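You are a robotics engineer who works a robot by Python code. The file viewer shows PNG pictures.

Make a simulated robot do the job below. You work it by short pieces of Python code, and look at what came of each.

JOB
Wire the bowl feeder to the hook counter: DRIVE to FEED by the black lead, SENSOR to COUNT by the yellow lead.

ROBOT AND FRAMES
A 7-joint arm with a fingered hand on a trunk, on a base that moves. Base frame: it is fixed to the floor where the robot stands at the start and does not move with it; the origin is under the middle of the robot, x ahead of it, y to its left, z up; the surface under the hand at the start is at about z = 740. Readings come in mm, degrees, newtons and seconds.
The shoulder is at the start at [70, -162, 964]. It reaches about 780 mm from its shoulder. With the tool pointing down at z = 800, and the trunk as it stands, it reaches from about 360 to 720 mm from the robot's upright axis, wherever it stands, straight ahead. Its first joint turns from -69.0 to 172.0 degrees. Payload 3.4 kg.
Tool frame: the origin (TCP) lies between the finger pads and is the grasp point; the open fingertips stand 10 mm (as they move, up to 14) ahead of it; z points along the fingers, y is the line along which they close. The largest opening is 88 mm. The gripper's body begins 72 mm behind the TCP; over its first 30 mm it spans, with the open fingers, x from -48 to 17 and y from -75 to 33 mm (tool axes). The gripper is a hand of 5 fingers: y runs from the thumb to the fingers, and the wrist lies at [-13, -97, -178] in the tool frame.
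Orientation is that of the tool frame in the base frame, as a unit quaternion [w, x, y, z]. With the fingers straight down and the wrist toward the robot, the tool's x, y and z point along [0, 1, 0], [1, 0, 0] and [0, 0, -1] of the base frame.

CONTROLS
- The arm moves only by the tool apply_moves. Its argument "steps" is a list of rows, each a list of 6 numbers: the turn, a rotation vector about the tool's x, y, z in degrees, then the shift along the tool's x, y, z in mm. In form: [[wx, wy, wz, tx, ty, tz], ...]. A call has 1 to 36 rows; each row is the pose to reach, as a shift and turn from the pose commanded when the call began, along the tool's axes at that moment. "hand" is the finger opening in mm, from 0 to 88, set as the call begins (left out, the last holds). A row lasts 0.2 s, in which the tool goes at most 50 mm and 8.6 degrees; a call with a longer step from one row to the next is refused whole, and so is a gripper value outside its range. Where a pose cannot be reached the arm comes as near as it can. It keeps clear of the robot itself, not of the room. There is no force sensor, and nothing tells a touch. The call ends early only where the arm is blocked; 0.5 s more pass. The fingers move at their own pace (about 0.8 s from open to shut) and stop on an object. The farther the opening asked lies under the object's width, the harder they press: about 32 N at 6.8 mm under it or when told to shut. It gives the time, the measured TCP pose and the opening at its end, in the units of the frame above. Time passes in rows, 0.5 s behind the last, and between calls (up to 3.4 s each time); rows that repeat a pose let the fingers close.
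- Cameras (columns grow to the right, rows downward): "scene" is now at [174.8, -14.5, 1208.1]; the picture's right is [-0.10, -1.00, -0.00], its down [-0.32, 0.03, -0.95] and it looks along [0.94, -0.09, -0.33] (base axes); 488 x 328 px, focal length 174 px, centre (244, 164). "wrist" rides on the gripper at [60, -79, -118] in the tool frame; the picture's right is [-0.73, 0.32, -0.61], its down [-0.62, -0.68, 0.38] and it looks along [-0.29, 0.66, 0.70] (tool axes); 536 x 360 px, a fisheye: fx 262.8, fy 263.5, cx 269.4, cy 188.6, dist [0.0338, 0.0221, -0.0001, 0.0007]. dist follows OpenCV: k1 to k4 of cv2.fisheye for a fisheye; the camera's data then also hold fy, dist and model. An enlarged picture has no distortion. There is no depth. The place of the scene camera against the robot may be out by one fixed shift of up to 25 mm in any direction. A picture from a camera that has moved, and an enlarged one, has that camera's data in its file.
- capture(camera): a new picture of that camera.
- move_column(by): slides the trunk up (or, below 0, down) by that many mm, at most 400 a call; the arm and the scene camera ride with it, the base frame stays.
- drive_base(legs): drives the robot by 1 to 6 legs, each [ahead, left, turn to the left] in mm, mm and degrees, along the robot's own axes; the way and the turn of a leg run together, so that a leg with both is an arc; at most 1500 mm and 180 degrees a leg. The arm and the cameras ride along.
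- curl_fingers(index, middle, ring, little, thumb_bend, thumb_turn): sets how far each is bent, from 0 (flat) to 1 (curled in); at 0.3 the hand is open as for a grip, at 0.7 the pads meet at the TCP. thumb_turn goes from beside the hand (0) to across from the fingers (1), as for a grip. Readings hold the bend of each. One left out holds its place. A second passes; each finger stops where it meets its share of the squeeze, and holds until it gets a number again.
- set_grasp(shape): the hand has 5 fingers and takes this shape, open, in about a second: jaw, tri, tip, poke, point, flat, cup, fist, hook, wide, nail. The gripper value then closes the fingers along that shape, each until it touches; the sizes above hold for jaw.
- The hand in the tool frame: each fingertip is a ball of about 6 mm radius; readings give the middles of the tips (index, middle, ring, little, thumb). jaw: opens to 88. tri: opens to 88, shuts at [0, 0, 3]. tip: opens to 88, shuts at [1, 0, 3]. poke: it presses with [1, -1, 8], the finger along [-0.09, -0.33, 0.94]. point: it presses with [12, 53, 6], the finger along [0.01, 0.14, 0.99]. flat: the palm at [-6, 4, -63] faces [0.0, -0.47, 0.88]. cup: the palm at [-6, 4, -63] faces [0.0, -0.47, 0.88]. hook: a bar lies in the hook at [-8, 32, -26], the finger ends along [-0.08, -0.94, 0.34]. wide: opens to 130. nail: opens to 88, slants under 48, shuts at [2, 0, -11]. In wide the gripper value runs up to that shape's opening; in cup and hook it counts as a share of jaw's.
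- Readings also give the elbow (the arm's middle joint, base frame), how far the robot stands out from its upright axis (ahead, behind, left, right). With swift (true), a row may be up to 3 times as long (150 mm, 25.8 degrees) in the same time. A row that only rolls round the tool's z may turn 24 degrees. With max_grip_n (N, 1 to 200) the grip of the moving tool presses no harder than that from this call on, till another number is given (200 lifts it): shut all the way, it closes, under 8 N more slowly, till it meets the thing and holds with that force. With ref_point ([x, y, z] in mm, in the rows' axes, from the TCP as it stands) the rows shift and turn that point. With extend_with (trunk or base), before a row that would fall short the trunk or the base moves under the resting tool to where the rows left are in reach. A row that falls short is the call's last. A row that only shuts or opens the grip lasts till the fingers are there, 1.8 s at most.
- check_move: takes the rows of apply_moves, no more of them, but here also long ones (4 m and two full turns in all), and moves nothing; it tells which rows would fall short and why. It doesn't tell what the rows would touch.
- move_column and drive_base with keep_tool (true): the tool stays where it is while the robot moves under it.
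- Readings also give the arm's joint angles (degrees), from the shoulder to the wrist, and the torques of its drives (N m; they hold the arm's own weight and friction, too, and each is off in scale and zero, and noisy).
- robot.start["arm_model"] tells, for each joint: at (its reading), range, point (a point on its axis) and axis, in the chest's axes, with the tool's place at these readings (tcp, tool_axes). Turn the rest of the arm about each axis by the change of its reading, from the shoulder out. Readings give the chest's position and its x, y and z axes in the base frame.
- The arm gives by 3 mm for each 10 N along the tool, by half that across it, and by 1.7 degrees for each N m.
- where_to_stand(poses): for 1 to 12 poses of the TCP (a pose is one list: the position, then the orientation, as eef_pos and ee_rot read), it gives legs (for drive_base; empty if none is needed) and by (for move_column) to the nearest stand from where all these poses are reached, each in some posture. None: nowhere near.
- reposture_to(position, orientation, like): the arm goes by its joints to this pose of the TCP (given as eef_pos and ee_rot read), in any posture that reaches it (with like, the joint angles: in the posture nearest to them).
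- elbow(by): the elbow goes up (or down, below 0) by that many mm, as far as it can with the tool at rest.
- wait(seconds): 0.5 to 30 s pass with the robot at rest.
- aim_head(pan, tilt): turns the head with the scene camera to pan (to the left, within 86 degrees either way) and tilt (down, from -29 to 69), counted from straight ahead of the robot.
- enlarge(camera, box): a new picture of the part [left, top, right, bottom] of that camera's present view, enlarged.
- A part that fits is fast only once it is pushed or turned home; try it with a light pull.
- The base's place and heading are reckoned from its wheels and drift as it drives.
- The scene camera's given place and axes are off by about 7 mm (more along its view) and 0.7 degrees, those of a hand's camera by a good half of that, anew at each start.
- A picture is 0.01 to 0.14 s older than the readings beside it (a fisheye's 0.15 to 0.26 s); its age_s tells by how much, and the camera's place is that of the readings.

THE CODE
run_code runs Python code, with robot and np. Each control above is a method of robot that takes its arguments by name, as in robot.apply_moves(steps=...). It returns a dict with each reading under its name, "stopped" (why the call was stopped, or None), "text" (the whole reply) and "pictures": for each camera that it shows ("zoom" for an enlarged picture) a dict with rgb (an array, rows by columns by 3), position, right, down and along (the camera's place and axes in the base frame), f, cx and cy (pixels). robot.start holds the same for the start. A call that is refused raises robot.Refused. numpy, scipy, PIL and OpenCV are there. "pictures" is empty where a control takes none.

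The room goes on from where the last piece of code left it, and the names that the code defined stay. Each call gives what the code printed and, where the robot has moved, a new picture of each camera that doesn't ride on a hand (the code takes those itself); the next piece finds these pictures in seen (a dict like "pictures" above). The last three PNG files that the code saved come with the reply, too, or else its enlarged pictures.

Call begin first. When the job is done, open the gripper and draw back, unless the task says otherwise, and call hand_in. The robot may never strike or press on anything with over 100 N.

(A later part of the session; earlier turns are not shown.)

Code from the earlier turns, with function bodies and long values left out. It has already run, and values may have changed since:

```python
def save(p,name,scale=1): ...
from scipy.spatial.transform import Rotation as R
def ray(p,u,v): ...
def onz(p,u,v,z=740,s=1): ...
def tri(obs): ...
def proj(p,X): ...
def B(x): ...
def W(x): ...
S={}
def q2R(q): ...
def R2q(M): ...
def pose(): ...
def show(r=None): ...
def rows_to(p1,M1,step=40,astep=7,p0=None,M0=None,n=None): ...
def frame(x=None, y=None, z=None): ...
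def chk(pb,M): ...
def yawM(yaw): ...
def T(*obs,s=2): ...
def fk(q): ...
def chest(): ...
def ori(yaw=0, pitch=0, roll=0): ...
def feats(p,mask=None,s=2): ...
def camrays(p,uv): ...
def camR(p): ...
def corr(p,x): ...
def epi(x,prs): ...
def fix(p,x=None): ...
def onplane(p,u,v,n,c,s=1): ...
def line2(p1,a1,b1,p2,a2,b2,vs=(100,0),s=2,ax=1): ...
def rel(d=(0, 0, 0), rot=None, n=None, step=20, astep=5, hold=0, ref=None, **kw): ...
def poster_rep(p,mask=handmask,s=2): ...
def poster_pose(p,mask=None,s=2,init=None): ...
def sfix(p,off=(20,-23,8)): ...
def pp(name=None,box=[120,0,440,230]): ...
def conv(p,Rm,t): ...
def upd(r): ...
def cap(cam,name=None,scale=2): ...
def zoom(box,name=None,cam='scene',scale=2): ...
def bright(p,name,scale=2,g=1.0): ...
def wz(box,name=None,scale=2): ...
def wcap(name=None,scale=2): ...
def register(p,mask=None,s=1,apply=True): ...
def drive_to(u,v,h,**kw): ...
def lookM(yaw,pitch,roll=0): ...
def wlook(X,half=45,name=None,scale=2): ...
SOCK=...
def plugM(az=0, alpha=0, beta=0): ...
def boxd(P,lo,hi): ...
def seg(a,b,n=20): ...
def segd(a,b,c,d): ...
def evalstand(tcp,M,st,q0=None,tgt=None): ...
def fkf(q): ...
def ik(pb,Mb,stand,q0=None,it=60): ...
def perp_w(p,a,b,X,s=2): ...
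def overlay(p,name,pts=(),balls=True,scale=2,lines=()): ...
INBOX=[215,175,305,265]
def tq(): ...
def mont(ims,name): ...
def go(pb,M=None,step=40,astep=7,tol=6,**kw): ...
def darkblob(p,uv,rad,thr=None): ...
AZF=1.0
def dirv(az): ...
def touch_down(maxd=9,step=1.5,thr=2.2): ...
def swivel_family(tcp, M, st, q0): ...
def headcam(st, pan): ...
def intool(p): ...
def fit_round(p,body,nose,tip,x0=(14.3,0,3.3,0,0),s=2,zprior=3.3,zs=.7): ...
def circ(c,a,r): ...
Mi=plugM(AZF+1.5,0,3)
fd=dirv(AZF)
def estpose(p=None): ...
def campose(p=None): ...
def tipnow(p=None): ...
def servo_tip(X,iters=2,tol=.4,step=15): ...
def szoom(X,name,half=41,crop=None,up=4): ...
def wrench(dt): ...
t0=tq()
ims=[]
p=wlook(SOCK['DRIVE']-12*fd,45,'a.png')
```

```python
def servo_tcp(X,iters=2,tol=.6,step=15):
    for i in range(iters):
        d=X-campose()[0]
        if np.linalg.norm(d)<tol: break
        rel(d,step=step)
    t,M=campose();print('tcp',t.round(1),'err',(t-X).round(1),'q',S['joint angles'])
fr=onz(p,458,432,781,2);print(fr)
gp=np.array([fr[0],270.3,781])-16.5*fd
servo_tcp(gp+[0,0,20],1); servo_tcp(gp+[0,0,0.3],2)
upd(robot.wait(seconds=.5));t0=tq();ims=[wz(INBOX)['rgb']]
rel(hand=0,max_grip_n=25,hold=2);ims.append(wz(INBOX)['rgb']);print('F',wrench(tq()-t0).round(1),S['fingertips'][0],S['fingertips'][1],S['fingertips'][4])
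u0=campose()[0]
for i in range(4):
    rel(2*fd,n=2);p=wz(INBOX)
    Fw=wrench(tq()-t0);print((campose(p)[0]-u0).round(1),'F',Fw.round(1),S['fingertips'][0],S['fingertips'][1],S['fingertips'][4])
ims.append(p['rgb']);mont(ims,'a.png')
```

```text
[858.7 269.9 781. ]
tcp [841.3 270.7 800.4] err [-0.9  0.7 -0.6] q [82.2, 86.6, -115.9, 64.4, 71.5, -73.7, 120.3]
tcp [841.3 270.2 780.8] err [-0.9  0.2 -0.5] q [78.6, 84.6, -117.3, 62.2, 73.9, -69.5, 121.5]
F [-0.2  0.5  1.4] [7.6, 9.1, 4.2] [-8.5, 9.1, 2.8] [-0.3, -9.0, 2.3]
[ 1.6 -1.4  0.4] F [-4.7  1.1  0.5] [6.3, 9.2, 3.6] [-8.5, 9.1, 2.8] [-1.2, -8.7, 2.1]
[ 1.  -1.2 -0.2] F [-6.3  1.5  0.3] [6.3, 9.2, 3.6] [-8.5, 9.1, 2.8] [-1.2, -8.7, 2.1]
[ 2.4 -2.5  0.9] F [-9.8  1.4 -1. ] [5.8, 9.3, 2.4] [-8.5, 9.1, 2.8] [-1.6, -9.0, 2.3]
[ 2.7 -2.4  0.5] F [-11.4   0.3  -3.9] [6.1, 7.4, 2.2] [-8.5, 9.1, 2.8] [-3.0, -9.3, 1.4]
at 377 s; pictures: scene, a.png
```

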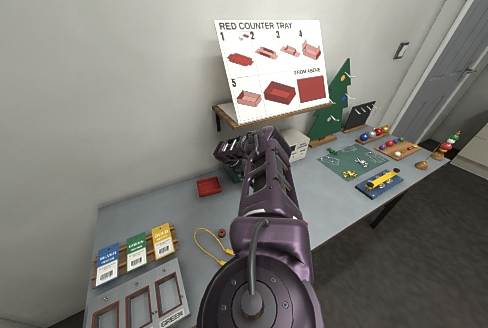

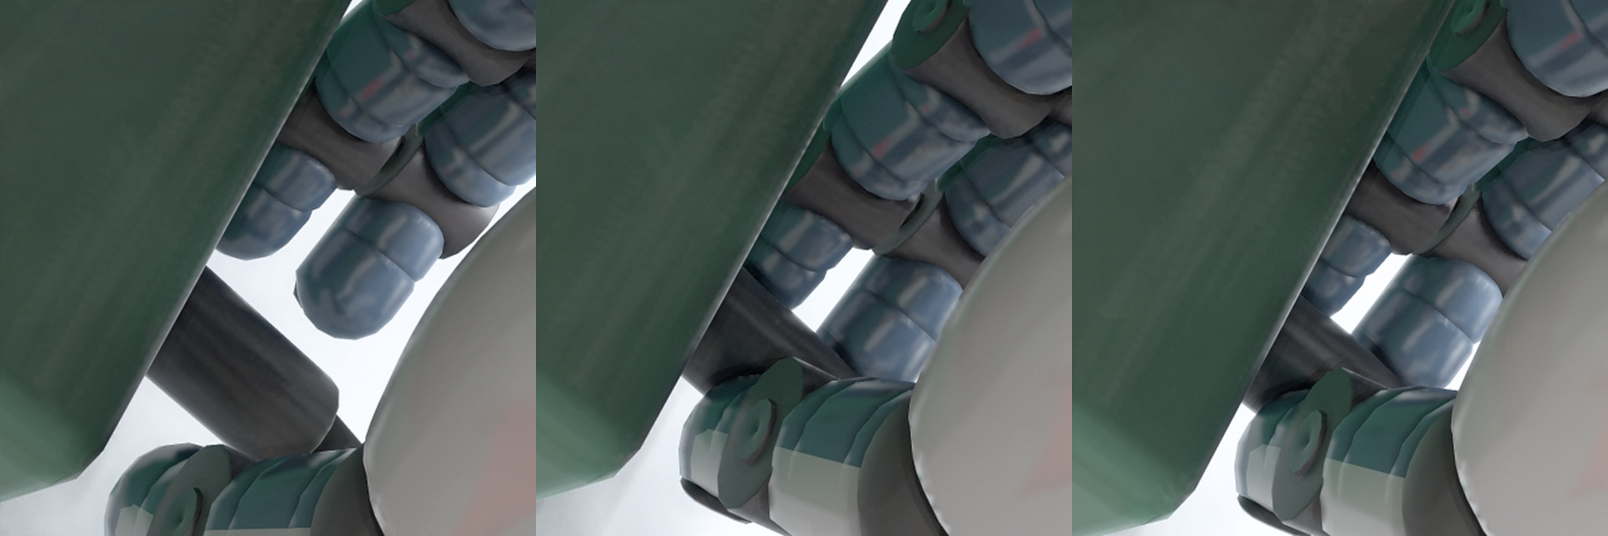

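```python
ims=[]
for i in range(6):
    rel(2*fd+[0,.5,0],n=2);p=wz(INBOX);ims.append(p['rgb'])
    Fw=wrench(tq()-t0);t,M=campose(p);print((t-u0).round(1),R.from_matrix(M@Mi.T).as_rotvec(degrees=True).round(1),'F',Fw.round(1),S['fingertips'][0],S['fingertips'][1],S['fingertips'][4])
    if Fw[0]<-21: break
mont([ims[0],ims[len(ims)//2],ims[-1]],'a.png')
```

```text
[ 3.2 -2.7  1. ] [-0.1  0.4 -0.3] F [-15.2   0.7  -1.9] [6.6, 7.8, 4.0] [-8.5, 9.1, 2.8] [-4.6, -9.3, 2.0]
[ 1.8 -5.   0.9] [-0.2  0.2 -0.9] F [-20.9  -4.2  -2.4] [9.9, 6.1, 3.8] [-8.5, 9.1, 2.8] [-4.6, -9.3, 2.0]
[ 2.9 -6.3  0.5] [-0.1 -0.1 -1.2] F [-23.4  -5.9  -7.5] [9.9, 6.1, 3.8] [-8.5, 9.1, 2.8] [-4.6, -9.3, 2.0]
at 379 s; pictures: scene, a.png
```

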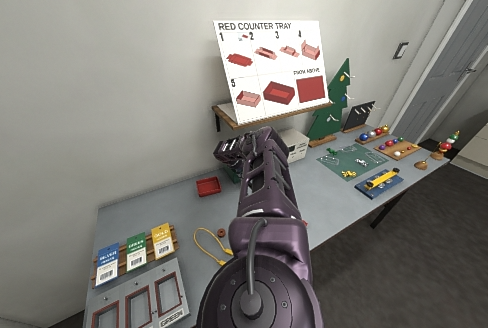

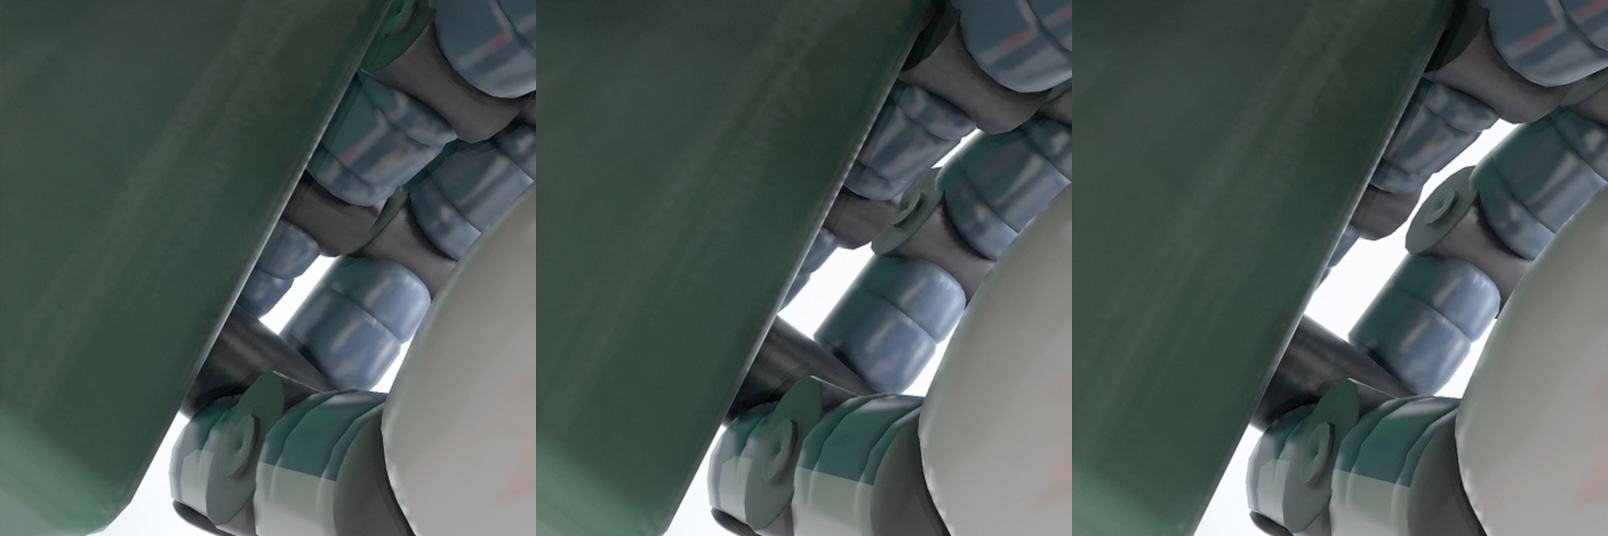

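```python
rel(-13*fd+[0,-1.5,0],n=3);print(wrench(tq()-t0).round(1),campose()[0]-u0)
rel(hand=22)
rel(-4*fd+[0,0,22],n=4)
rel(-52*fd,n=4); upd(robot.wait(seconds=.5)); show()
p=wlook(SOCK['DRIVE']-12*fd,45); overlay(p,'a.png',[SOCK['DRIVE']],balls=False,lines=[circ(SOCK['DRIVE'],fd,6),circ(SOCK['DRIVE']-26*fd,fd,6)])
w=wcap('b.png')
```

```text
[-0.2 -4.6 -1.5] [ 0.4 -3.6  0.7]
t 384.8 tcp(bench) [785.5 269.2 804.6] x [1.   0.04 0.  ] y [ 0.04 -1.   -0.05] z [ 0.    0.05 -1.  ] w 22.5 stopped None
  joints [80.7, 97.7, -111.8, 84.4, 64.4, -78.4, 129.2] elbow [ 558.3  268.5 1120.2] robot [187.3 563.8] 45.09 chest z 1127.7999999999997
at 385 s; pictures: scene, a.png, b.png
```

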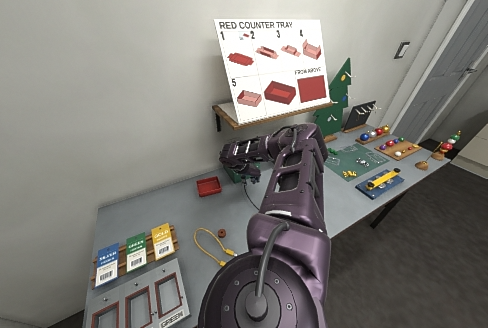

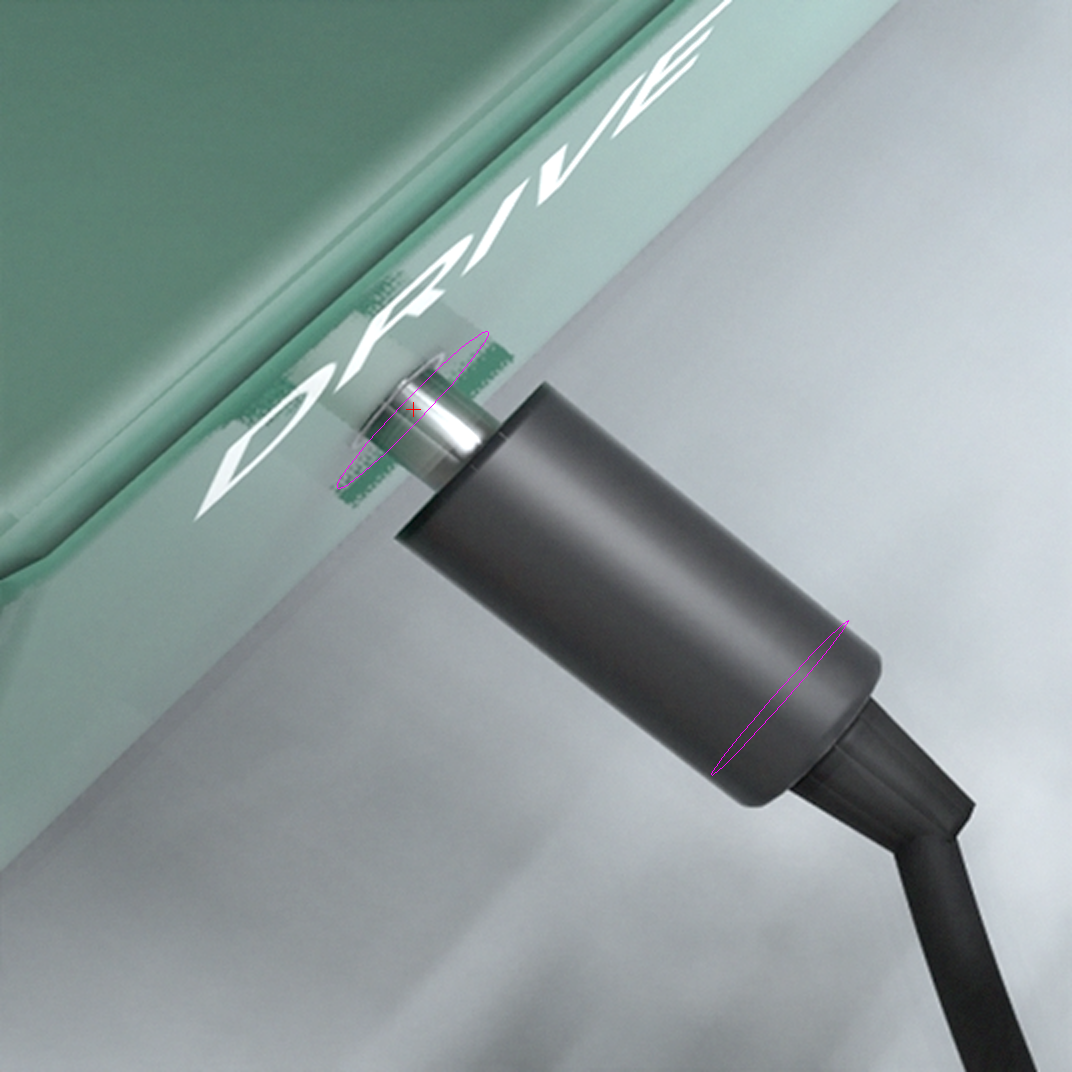

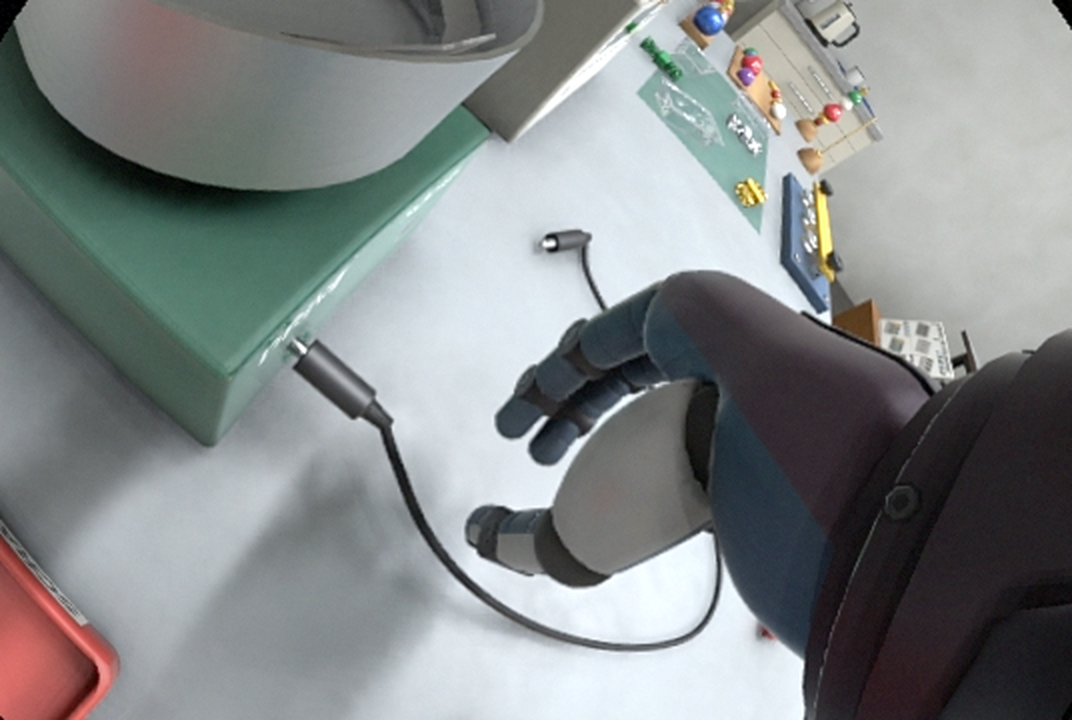

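```python
Mi2=plugM(AZF,15,3)
go([790,270,803],Mi2); 
gp=SOCK['DRIVE']-(4.5+16.5)*fd+[0,0,0.5]
servo_tcp(gp+[-2,0,18],1); servo_tcp(gp+[-2,0,0],2)
upd(robot.wait(seconds=.5));t0=tq();u0=campose()[0];ims=[wz(INBOX)['rgb']]
for i in range(3):
    rel(2.5*fd,n=2);p=wz(INBOX);ims.append(p['rgb'])
    print((campose(p)[0]-u0).round(1),(tq()-t0).round(1),'F',wrench(tq()-t0).round(1))
print(campose()[0]);mont([ims[0],ims[-1]],'a.png')
szoom(SOCK['DRIVE']+[-10,0,60],'c.png',half=70,up=2)
```

```text
tcp [838.3 268.8 801. ] err [-0.1 -1.2  1.5] q [79.3, 94.6, -113.5, 80.3, 57.7, -67.8, 142.3]
tcp [836.9 271.5 780.8] err [-1.5  1.6 -0.7] q [76.8, 92.2, -115.8, 78.3, 58.6, -64.0, 145.2]
[ 2.2 -1.  -0.2] [ 0.4 -1.   0.2  0.5  0.  -0.  -0.1] F [ 1.  -1.3 -1.6]
[6.6 0.  1.1] [-0.6 -0.9 -0.4 -0.3  0.1  0.  -0.1] F [-0.3  0.3  2.4]
[ 8.9 -0.4  1.6] [ 0.5 -0.8  0.  -0.3  0.   0.  -0.1] F [-0.  -0.5 -0.2]
[845.7 271.  782.5]
at 392 s; pictures: scene, a.png, c.png
```

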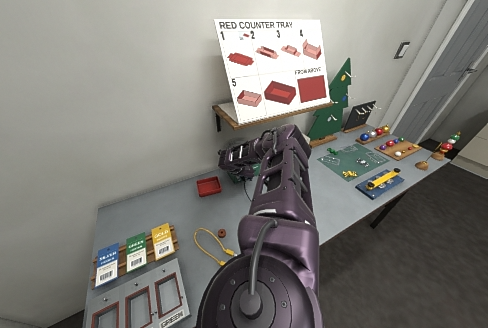

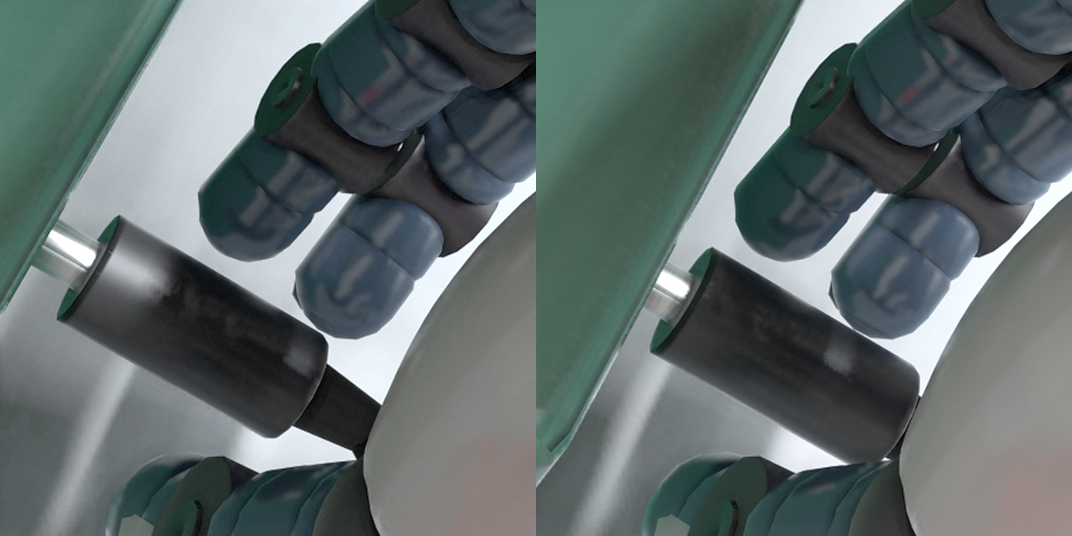

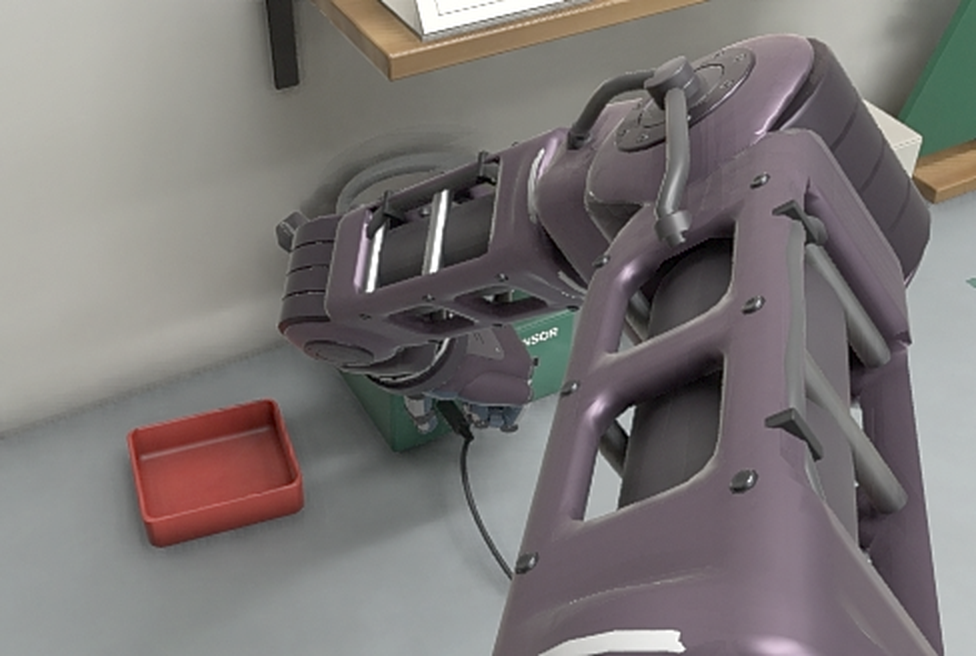

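```python
rel(-6*fd+[0,-.8,-.8],n=2)
upd(robot.wait(seconds=.5));t0=tq();u0=campose()[0];print(u0)
BOX2=[200,165,300,265]
rel(hand=0,max_grip_n=25,hold=2);ims=[wz(BOX2)['rgb']];print('F',wrench(tq()-t0).round(1),S['fingertips'][0],S['fingertips'][1],S['fingertips'][4])
for i in range(4):
    rel(2*fd,n=2);p=wz(BOX2);ims.append(p['rgb'])
    Fw=wrench(tq()-t0);print((campose(p)[0]-u0).round(1),(tq()-t0).round(1),'F',Fw.round(1),S['fingertips'][0],S['fingertips'][1],S['fingertips'][4])
mont([ims[0],ims[2],ims[4]],'a.png')
```

```text
[840.  268.7 781.6]
F [-6.2 -1.8 -0. ] [9.5, 7.7, 2.9] [-8.1, 8.7, 1.9] [0.9, -8.8, 1.9]
[-3.6 -3.1  0. ] [ 2.2 -4.5  4.1 -0.4 -1.   1.6  0.2] F [-9.5 -3.6 -1.6] [10.8, 7.0, 3.1] [-6.9, 7.7, 1.5] [0.9, -8.8, 1.9]
[-3.4 -3.9 -0.4] [ 3.2 -6.3  5.4 -0.8 -1.2  2.3  0.3] F [-13.2  -4.8  -1.7] [10.8, 7.0, 3.1] [-6.9, 7.7, 1.5] [0.9, -8.8, 1.9]
[-1.9 -3.1  0.9] [ 4.1 -7.4  6.5 -1.1 -1.6  2.9  0.5] F [-17.   -5.4  -1.8] [10.8, 7.0, 3.1] [-6.9, 7.7, 1.5] [0.1, -9.8, 1.9]
[-1.5 -3.4 -0.9] [ 5.  -8.6  7.7 -1.3 -2.   3.4  0.6] F [-20.4  -6.1  -2.6] [10.9, 5.6, 3.0] [-7.3, 8.7, 2.0] [0.1, -9.8, 1.9]
at 397 s; pictures: scene, a.png
```

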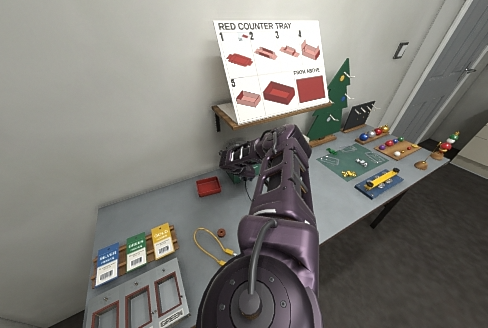

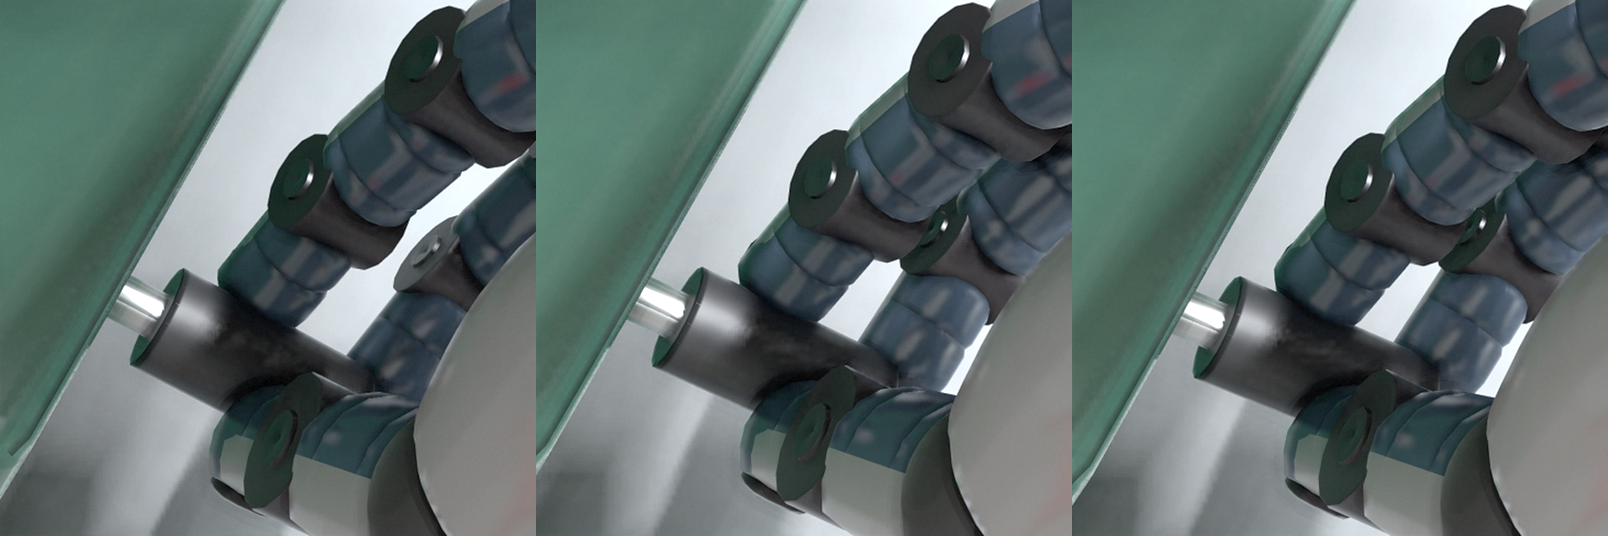

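```python
def lg(p): 
    Fw=wrench(tq()-t0);print((campose(p)[0]-u0).round(1),(tq()-t0).round(1),'F',Fw.round(1),S['fingertips'][0],S['fingertips'][1],S['fingertips'][4]);return Fw
ims=[]
for d in ([-3,2,0],[0,2,0],[0,2,0]):
    rel(d,n=2);p=wz(BOX2);ims.append(p['rgb']);lg(p)
mont(ims,'a.png')
overlay(p,'b.png',[SOCK['DRIVE']],balls=False,lines=[[SOCK['DRIVE']-40*fd,SOCK['DRIVE']],circ(SOCK['DRIVE']-4.5*fd,fd,6),circ(SOCK['DRIVE']-20*fd,fd,6)])
```

```text
[-2.6 -2.  -0.6] [ 5.1 -7.9  7.   0.7 -1.3  2.8  0.3] F [-13.2  -9.1  -5.7] [10.6, 7.8, 3.1] [-6.9, 9.1, 2.8] [0.1, -9.8, 1.9]
[-2.4 -2.2 -0.5] [  5.1 -10.8   7.6   1.5  -1.2   3.1   0.3] F [-13.8 -11.3  -5.1] [10.4, 6.9, 3.7] [-6.9, 9.1, 2.8] [1.6, -8.1, 2.2]
[-1.8  1.1  0. ] [  5.1 -10.4   7.1   1.   -1.1   3.1   0.2] F [-13.8 -10.9  -3.4] [9.4, 9.6, 4.6] [-6.9, 9.1, 2.8] [1.6, -8.1, 2.2]
at 399 s; pictures: scene, a.png, b.png
```

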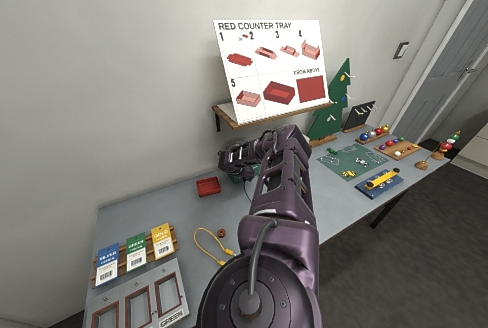

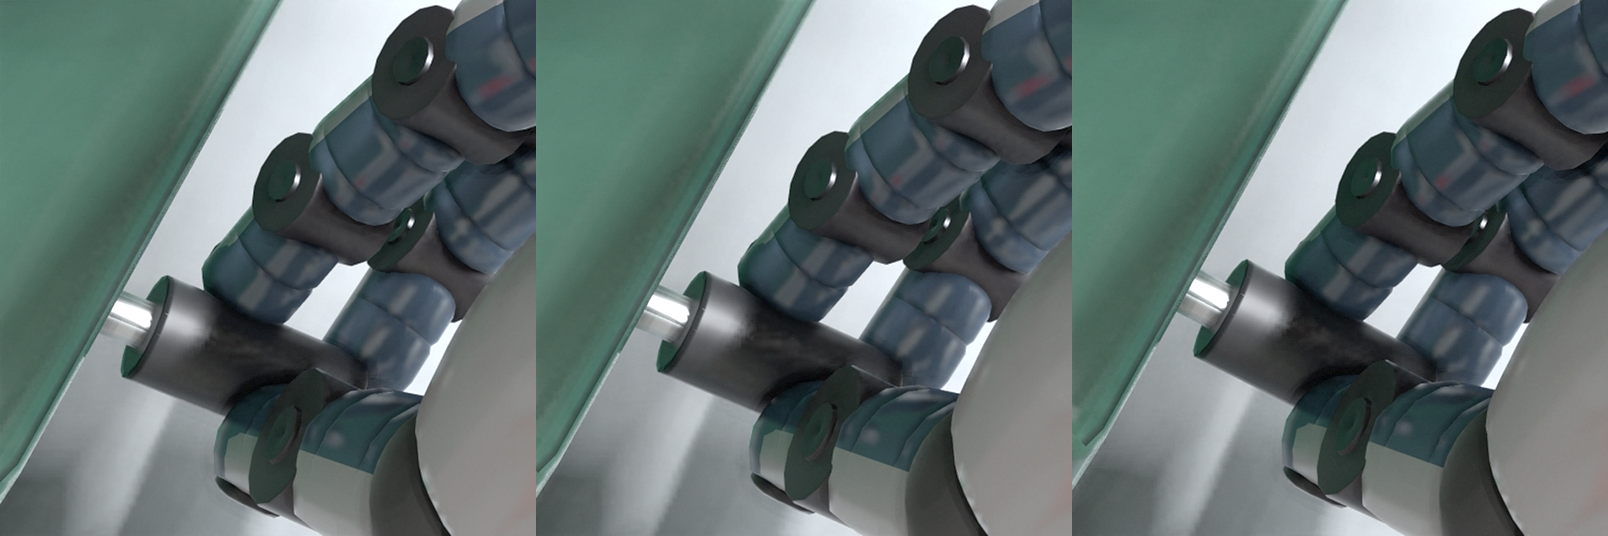

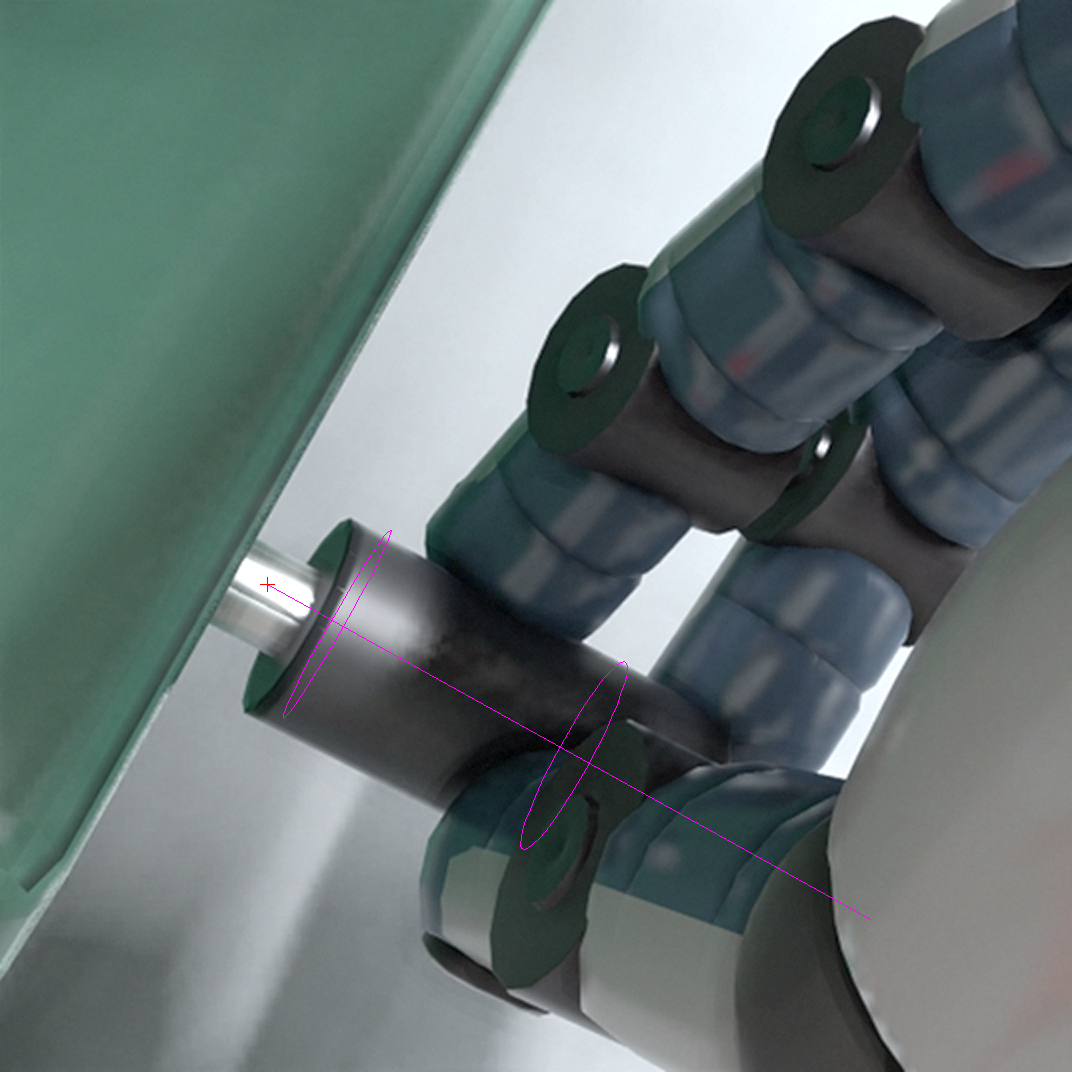

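```python
ims=[]
for d in ([0,0,1.5],[0,0,1.5],[1,0,1.5]):
    rel(d,n=2);p=wz(BOX2);ims.append(p['rgb']);lg(p)
mont(ims,'a.png')
overlay(p,'b.png',[SOCK['DRIVE']],balls=False,lines=[[SOCK['DRIVE']-40*fd,SOCK['DRIVE']],circ(SOCK['DRIVE']-4.5*fd,fd,6),circ(SOCK['DRIVE']-20*fd,fd,6)])
```

```text
[ 0.8  2.2 -0.2] [ 4.3 -6.8  5.9  1.6 -0.8  2.3  0.1] F [-9.  -9.4 -5.5] [7.8, 9.3, 3.8] [-5.4, 9.1, 3.1] [-0.8, -8.5, 2.3]
[-0.4  1.9  2.7] [ 4.  -6.1  5.5  1.4 -0.7  2.1  0.1] F [-7.7 -8.8 -5.7] [7.8, 9.3, 3.8] [-5.4, 9.1, 3.1] [-0.8, -8.5, 2.3]
[2.3 1.  5.8] [ 1.9 -8.   2.8  4.   0.5  2.2 -0.1] F [ -4.7 -10.2   4.1] [8.2, 3.6, 2.7] [-6.3, 4.4, 1.3] [0.3, 2.9, -2.5]
at 402 s; pictures: scene, a.png, b.png
```

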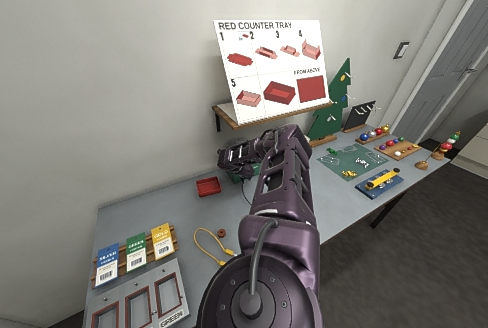

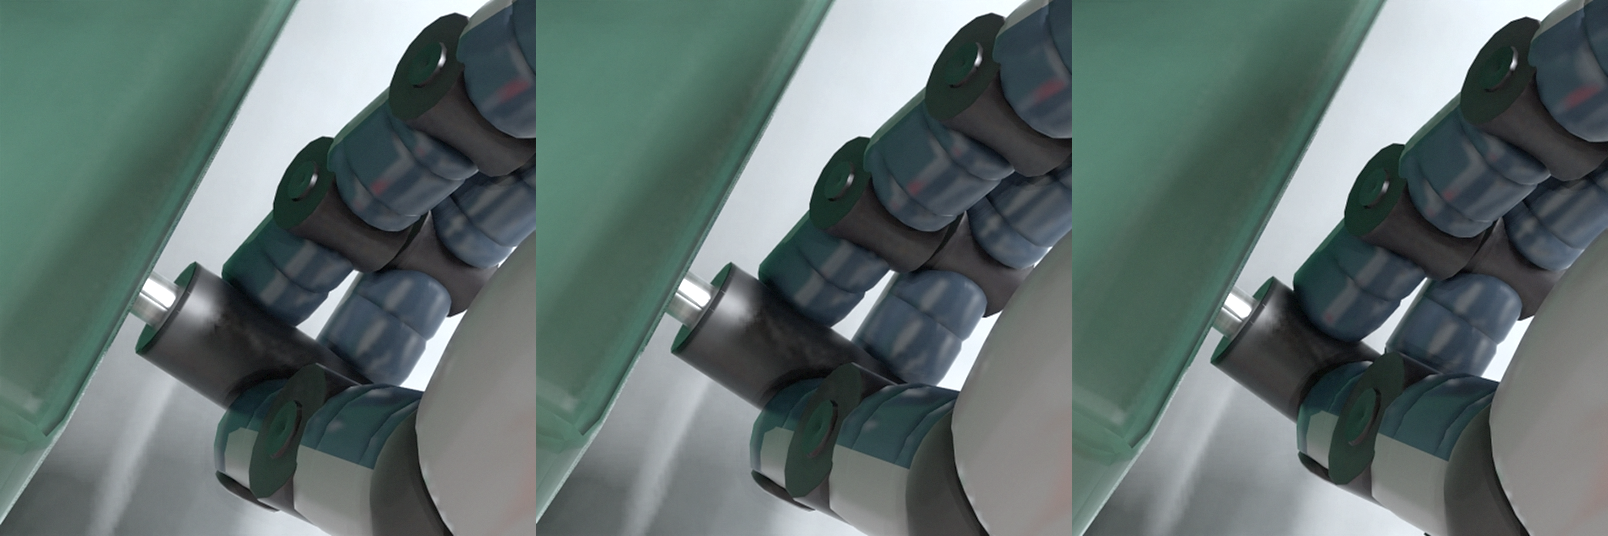

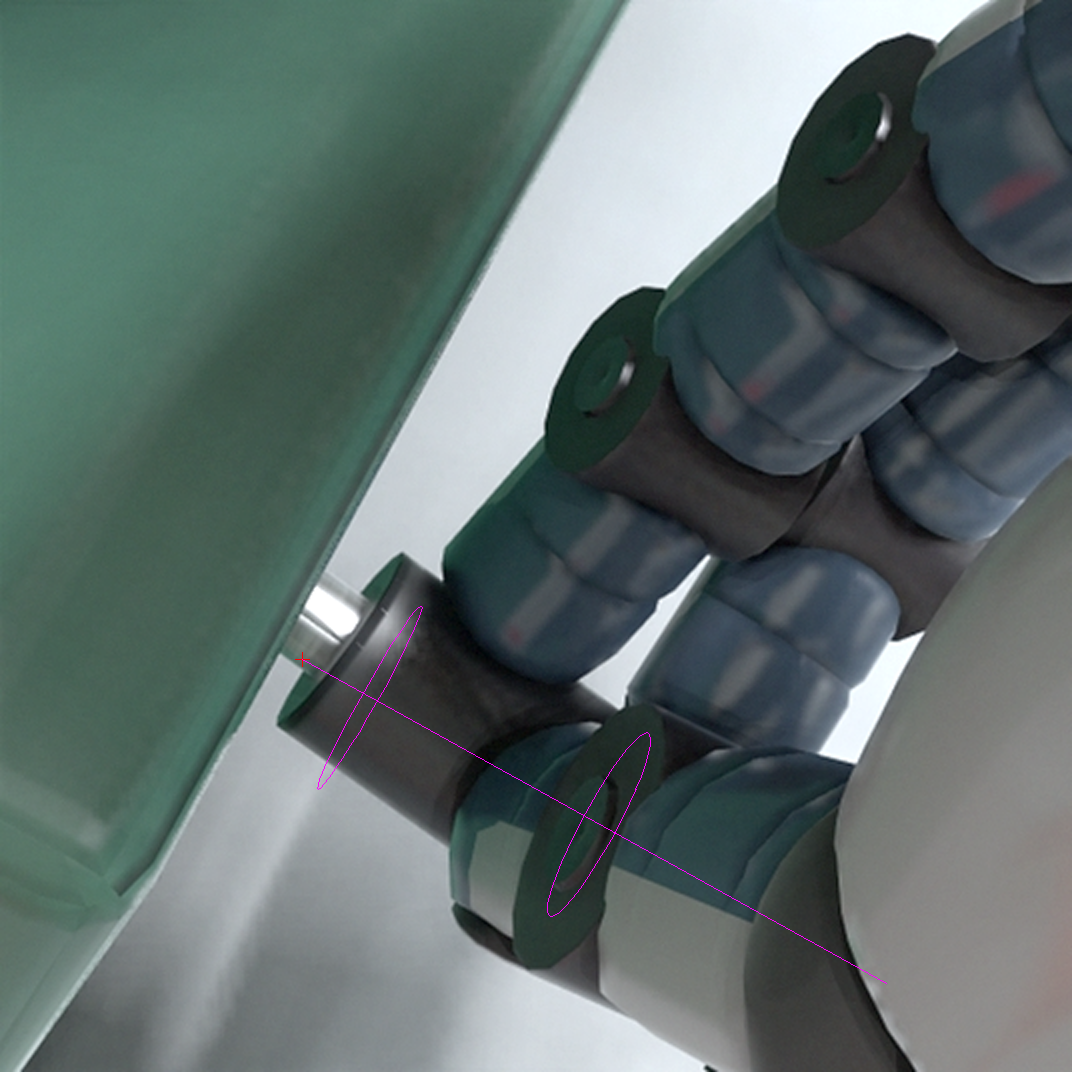

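```python
rel(hand=24); rel([-12,-3,0],n=2); rel([-5,0,22],n=3)
obs=[]
for pb,az,al,be in [([800,270,810],1,15,3),([770,215,800],25,10,10),([790,330,790],5,20,-5)]:
    go(pb,plugM(az,al,be)); upd(robot.wait(seconds=.5)); p=wlook(SOCK['DRIVE']-14*fd,42); obs.append(p); print(p['position'])
for p,n in zip(obs,'abc'): overlay(p,n+'.png',[SOCK['DRIVE']],balls=False,lines=[circ(SOCK['DRIVE']-4.5*fd,fd,6),circ(SOCK['DRIVE']-30*fd,fd,6)])
```

```text
[826.7 340.6 949.2]
[785.2 281.2 942.2]
[795.5 418.5 918.7]
at 410 s; pictures: scene, a.png, b.png, c.png
```

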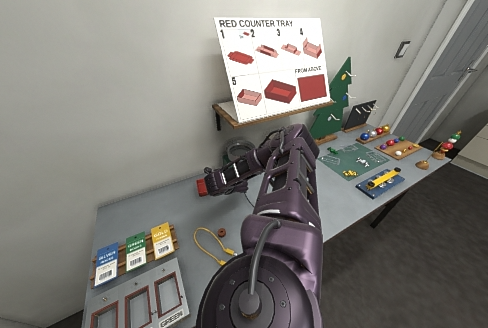

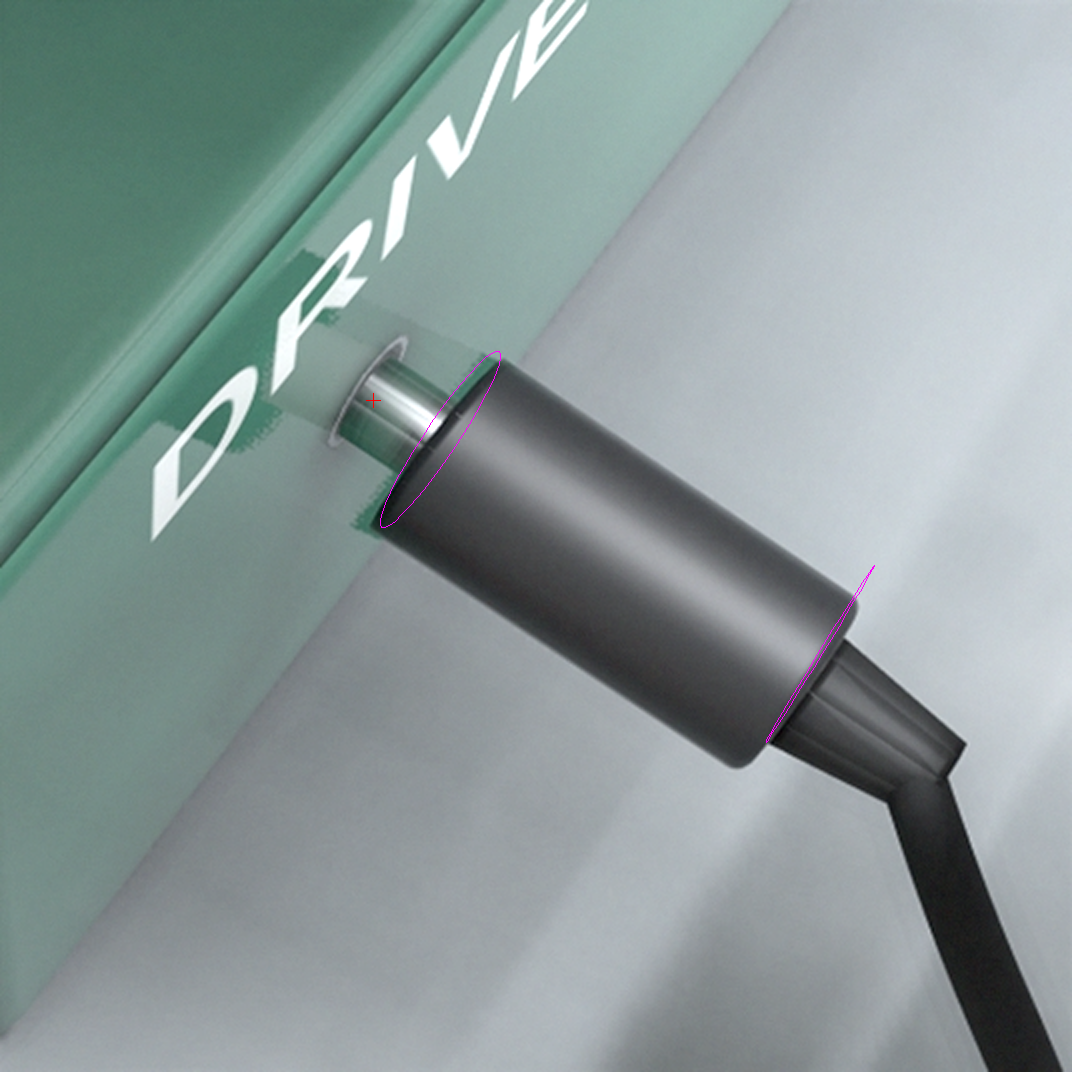

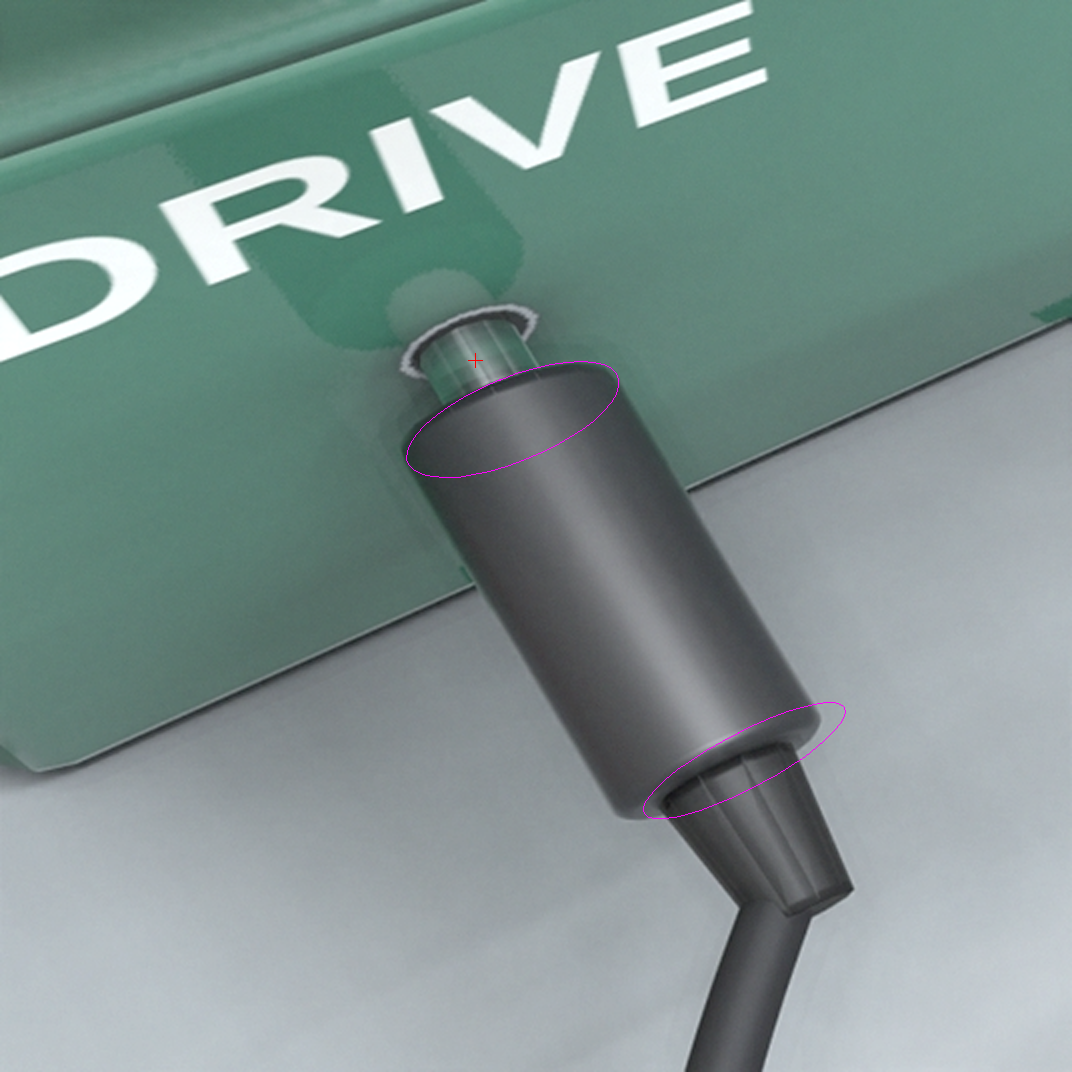

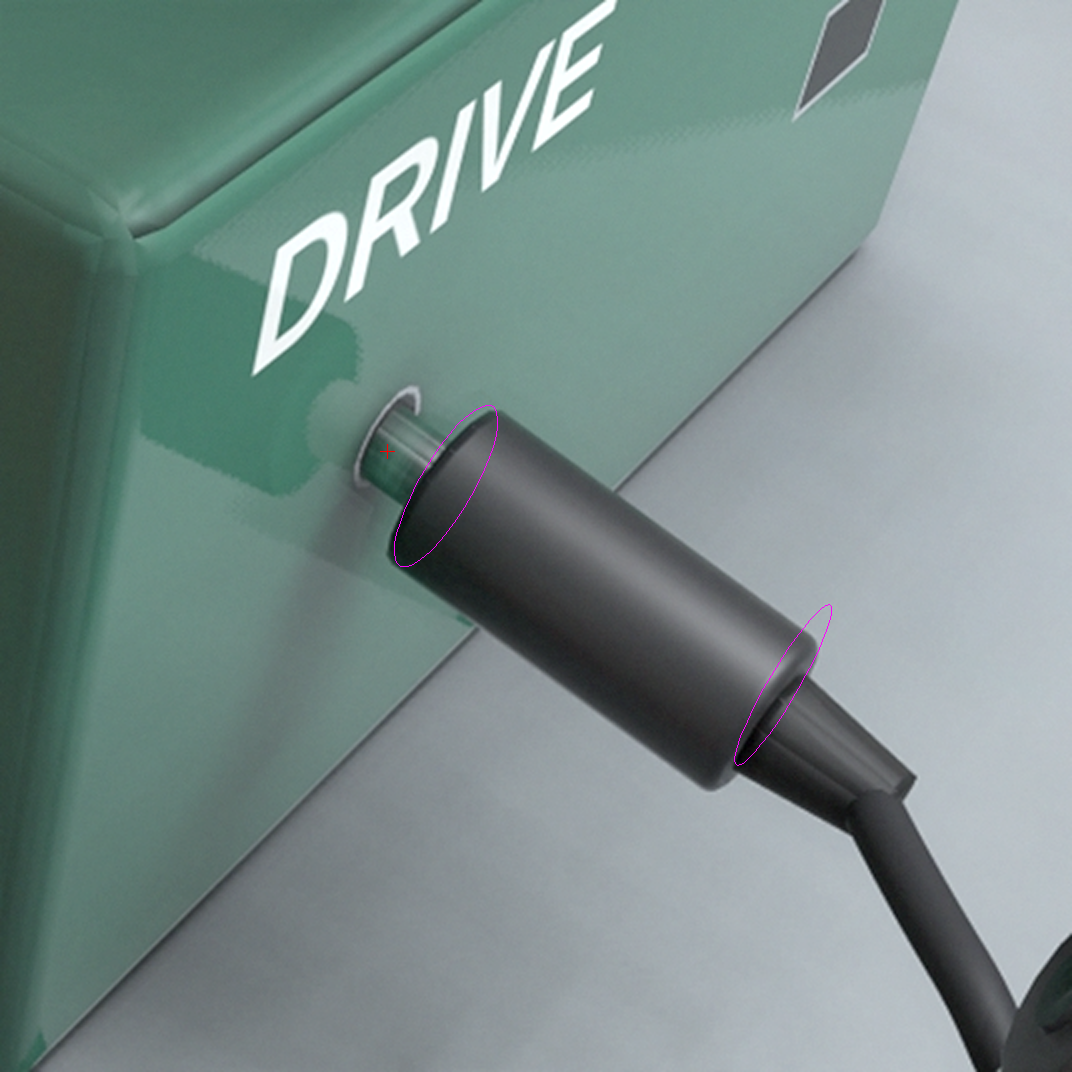

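```python
st=(187,564,45,S['chest position'][2]);print(st)
for al in (25,35,45,55):
    for be in (0,15,30):
        q,e,pts,m=ik([826,270.5,783],plugM(AZF,al,be),st);print(al,be,q.round(0),round(e,1),round(m),pts[3].round(0),pts[5].round(0))
rear=T((obs[0],800,690),(obs[1],722,775),(obs[2],768,712));boot=T((obs[0],925,780),(obs[1],797,900),(obs[2],885,803));print(rear,boot)
```

```text
(187, 564, 45, np.float64(1125.5999999999997))
25 0 [  69.   95. -112.   88.   44.  -63.  164.] 0.0 8 [ 565.  278. 1116.] [738. 366. 939.]
25 15 [  72.  100. -113.   85.   57.  -49.  154.] 0.0 18 [ 545.  260. 1125.] [739. 322. 959.]
25 30 [  69.  103. -113.   79.   82.  -34.  135.] 0.0 34 [ 536.  252. 1131.] [739. 275. 966.]
35 0 [  97.   99. -140.   92.   30.  -65.  172.] 18.4 0 [ 549.  264. 1101.] [712. 365. 922.]
35 15 [ 101.  107. -136.   91.   38.  -53.  165.] 0.0 7 [ 516.  240. 1093.] [713. 326. 942.]
35 30 [  87.  107. -126.   85.   58.  -34.  158.] 0.0 14 [ 512.  236. 1113.] [714. 283. 951.]
45 0 [ 144.  131. -147.   95.    0.  -72.  148.] 23.2 0 [455. 261. 959.] [694. 359. 911.]
45 15 [ 138.  131. -142.   94.   16.  -64.  148.] 0.0 5 [446. 249. 971.] [690. 331. 921.]
45 30 [ 128.  127. -137.   90.   36.  -51.  150.] 0.0 10 [ 446.  232. 1004.] [691. 294. 933.]
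55 0 [  97.   95. -147.   95.    8.  -69.  172.] 174.9 0 [ 561.  275. 1101.] [693. 382. 901.]
55 15 [ 145.  140. -141.   95.    2.  -60.  150.] 0.0 6 [420. 270. 930.] [672. 338. 897.]
55 30 [ 139.  138. -136.   93.   20.  -52.  152.] 0.0 9 [418. 254. 950.] [673. 306. 911.]
(array([831.3, 271.5, 779.7]), [0.4, 0.4, 0.1]) (array([822.2, 271.8, 778.5]), [0.5, 0.8, 0.5])
at 410 s; pictures: none, as the robot has not moved
```

```python
M3=plugM(AZF,30,22)
go([790,290,815],plugM(AZF,22,10))
r=upd(robot.set_grasp(shape='tip')); rel(hand=20,max_grip_n=15)
bt=np.array([825.,271.7,778.9]);tc=bt-M3@[0.5,0,2.3]
go(tc-25*M3[:,2],M3); servo_tcp(tc-10*M3[:,2],1); servo_tcp(tc,2); upd(robot.wait(seconds=.5))
BOX3=[190,160,300,270]
p=wz(BOX3);overlay(intool(p),'a.png');print(S['fingertips'])
p2=szoom(SOCK['DRIVE']+[-25,0,-10],'c.png',crop=90,up=4)
```

```text
tcp [818.6 269.5 788.5] err [ 0.1  1.8 -0. ] q [82.3, 107.6, -118.9, 90.3, 54.6, -45.8, 155.8]
tcp [822.7 271.  780.3] err [-0.7 -0.  -0.2] q [82.3, 105.5, -120.7, 88.3, 54.8, -44.3, 157.0]
[[0.2, 16.0, 3.2], [-7.0, -3.1, -40.1], [-20.9, -5.4, -46.0], [-29.7, -6.7, -52.1], [0.1, -17.5, 2.5]]
at 418 s; pictures: scene, a.png, c.png
```

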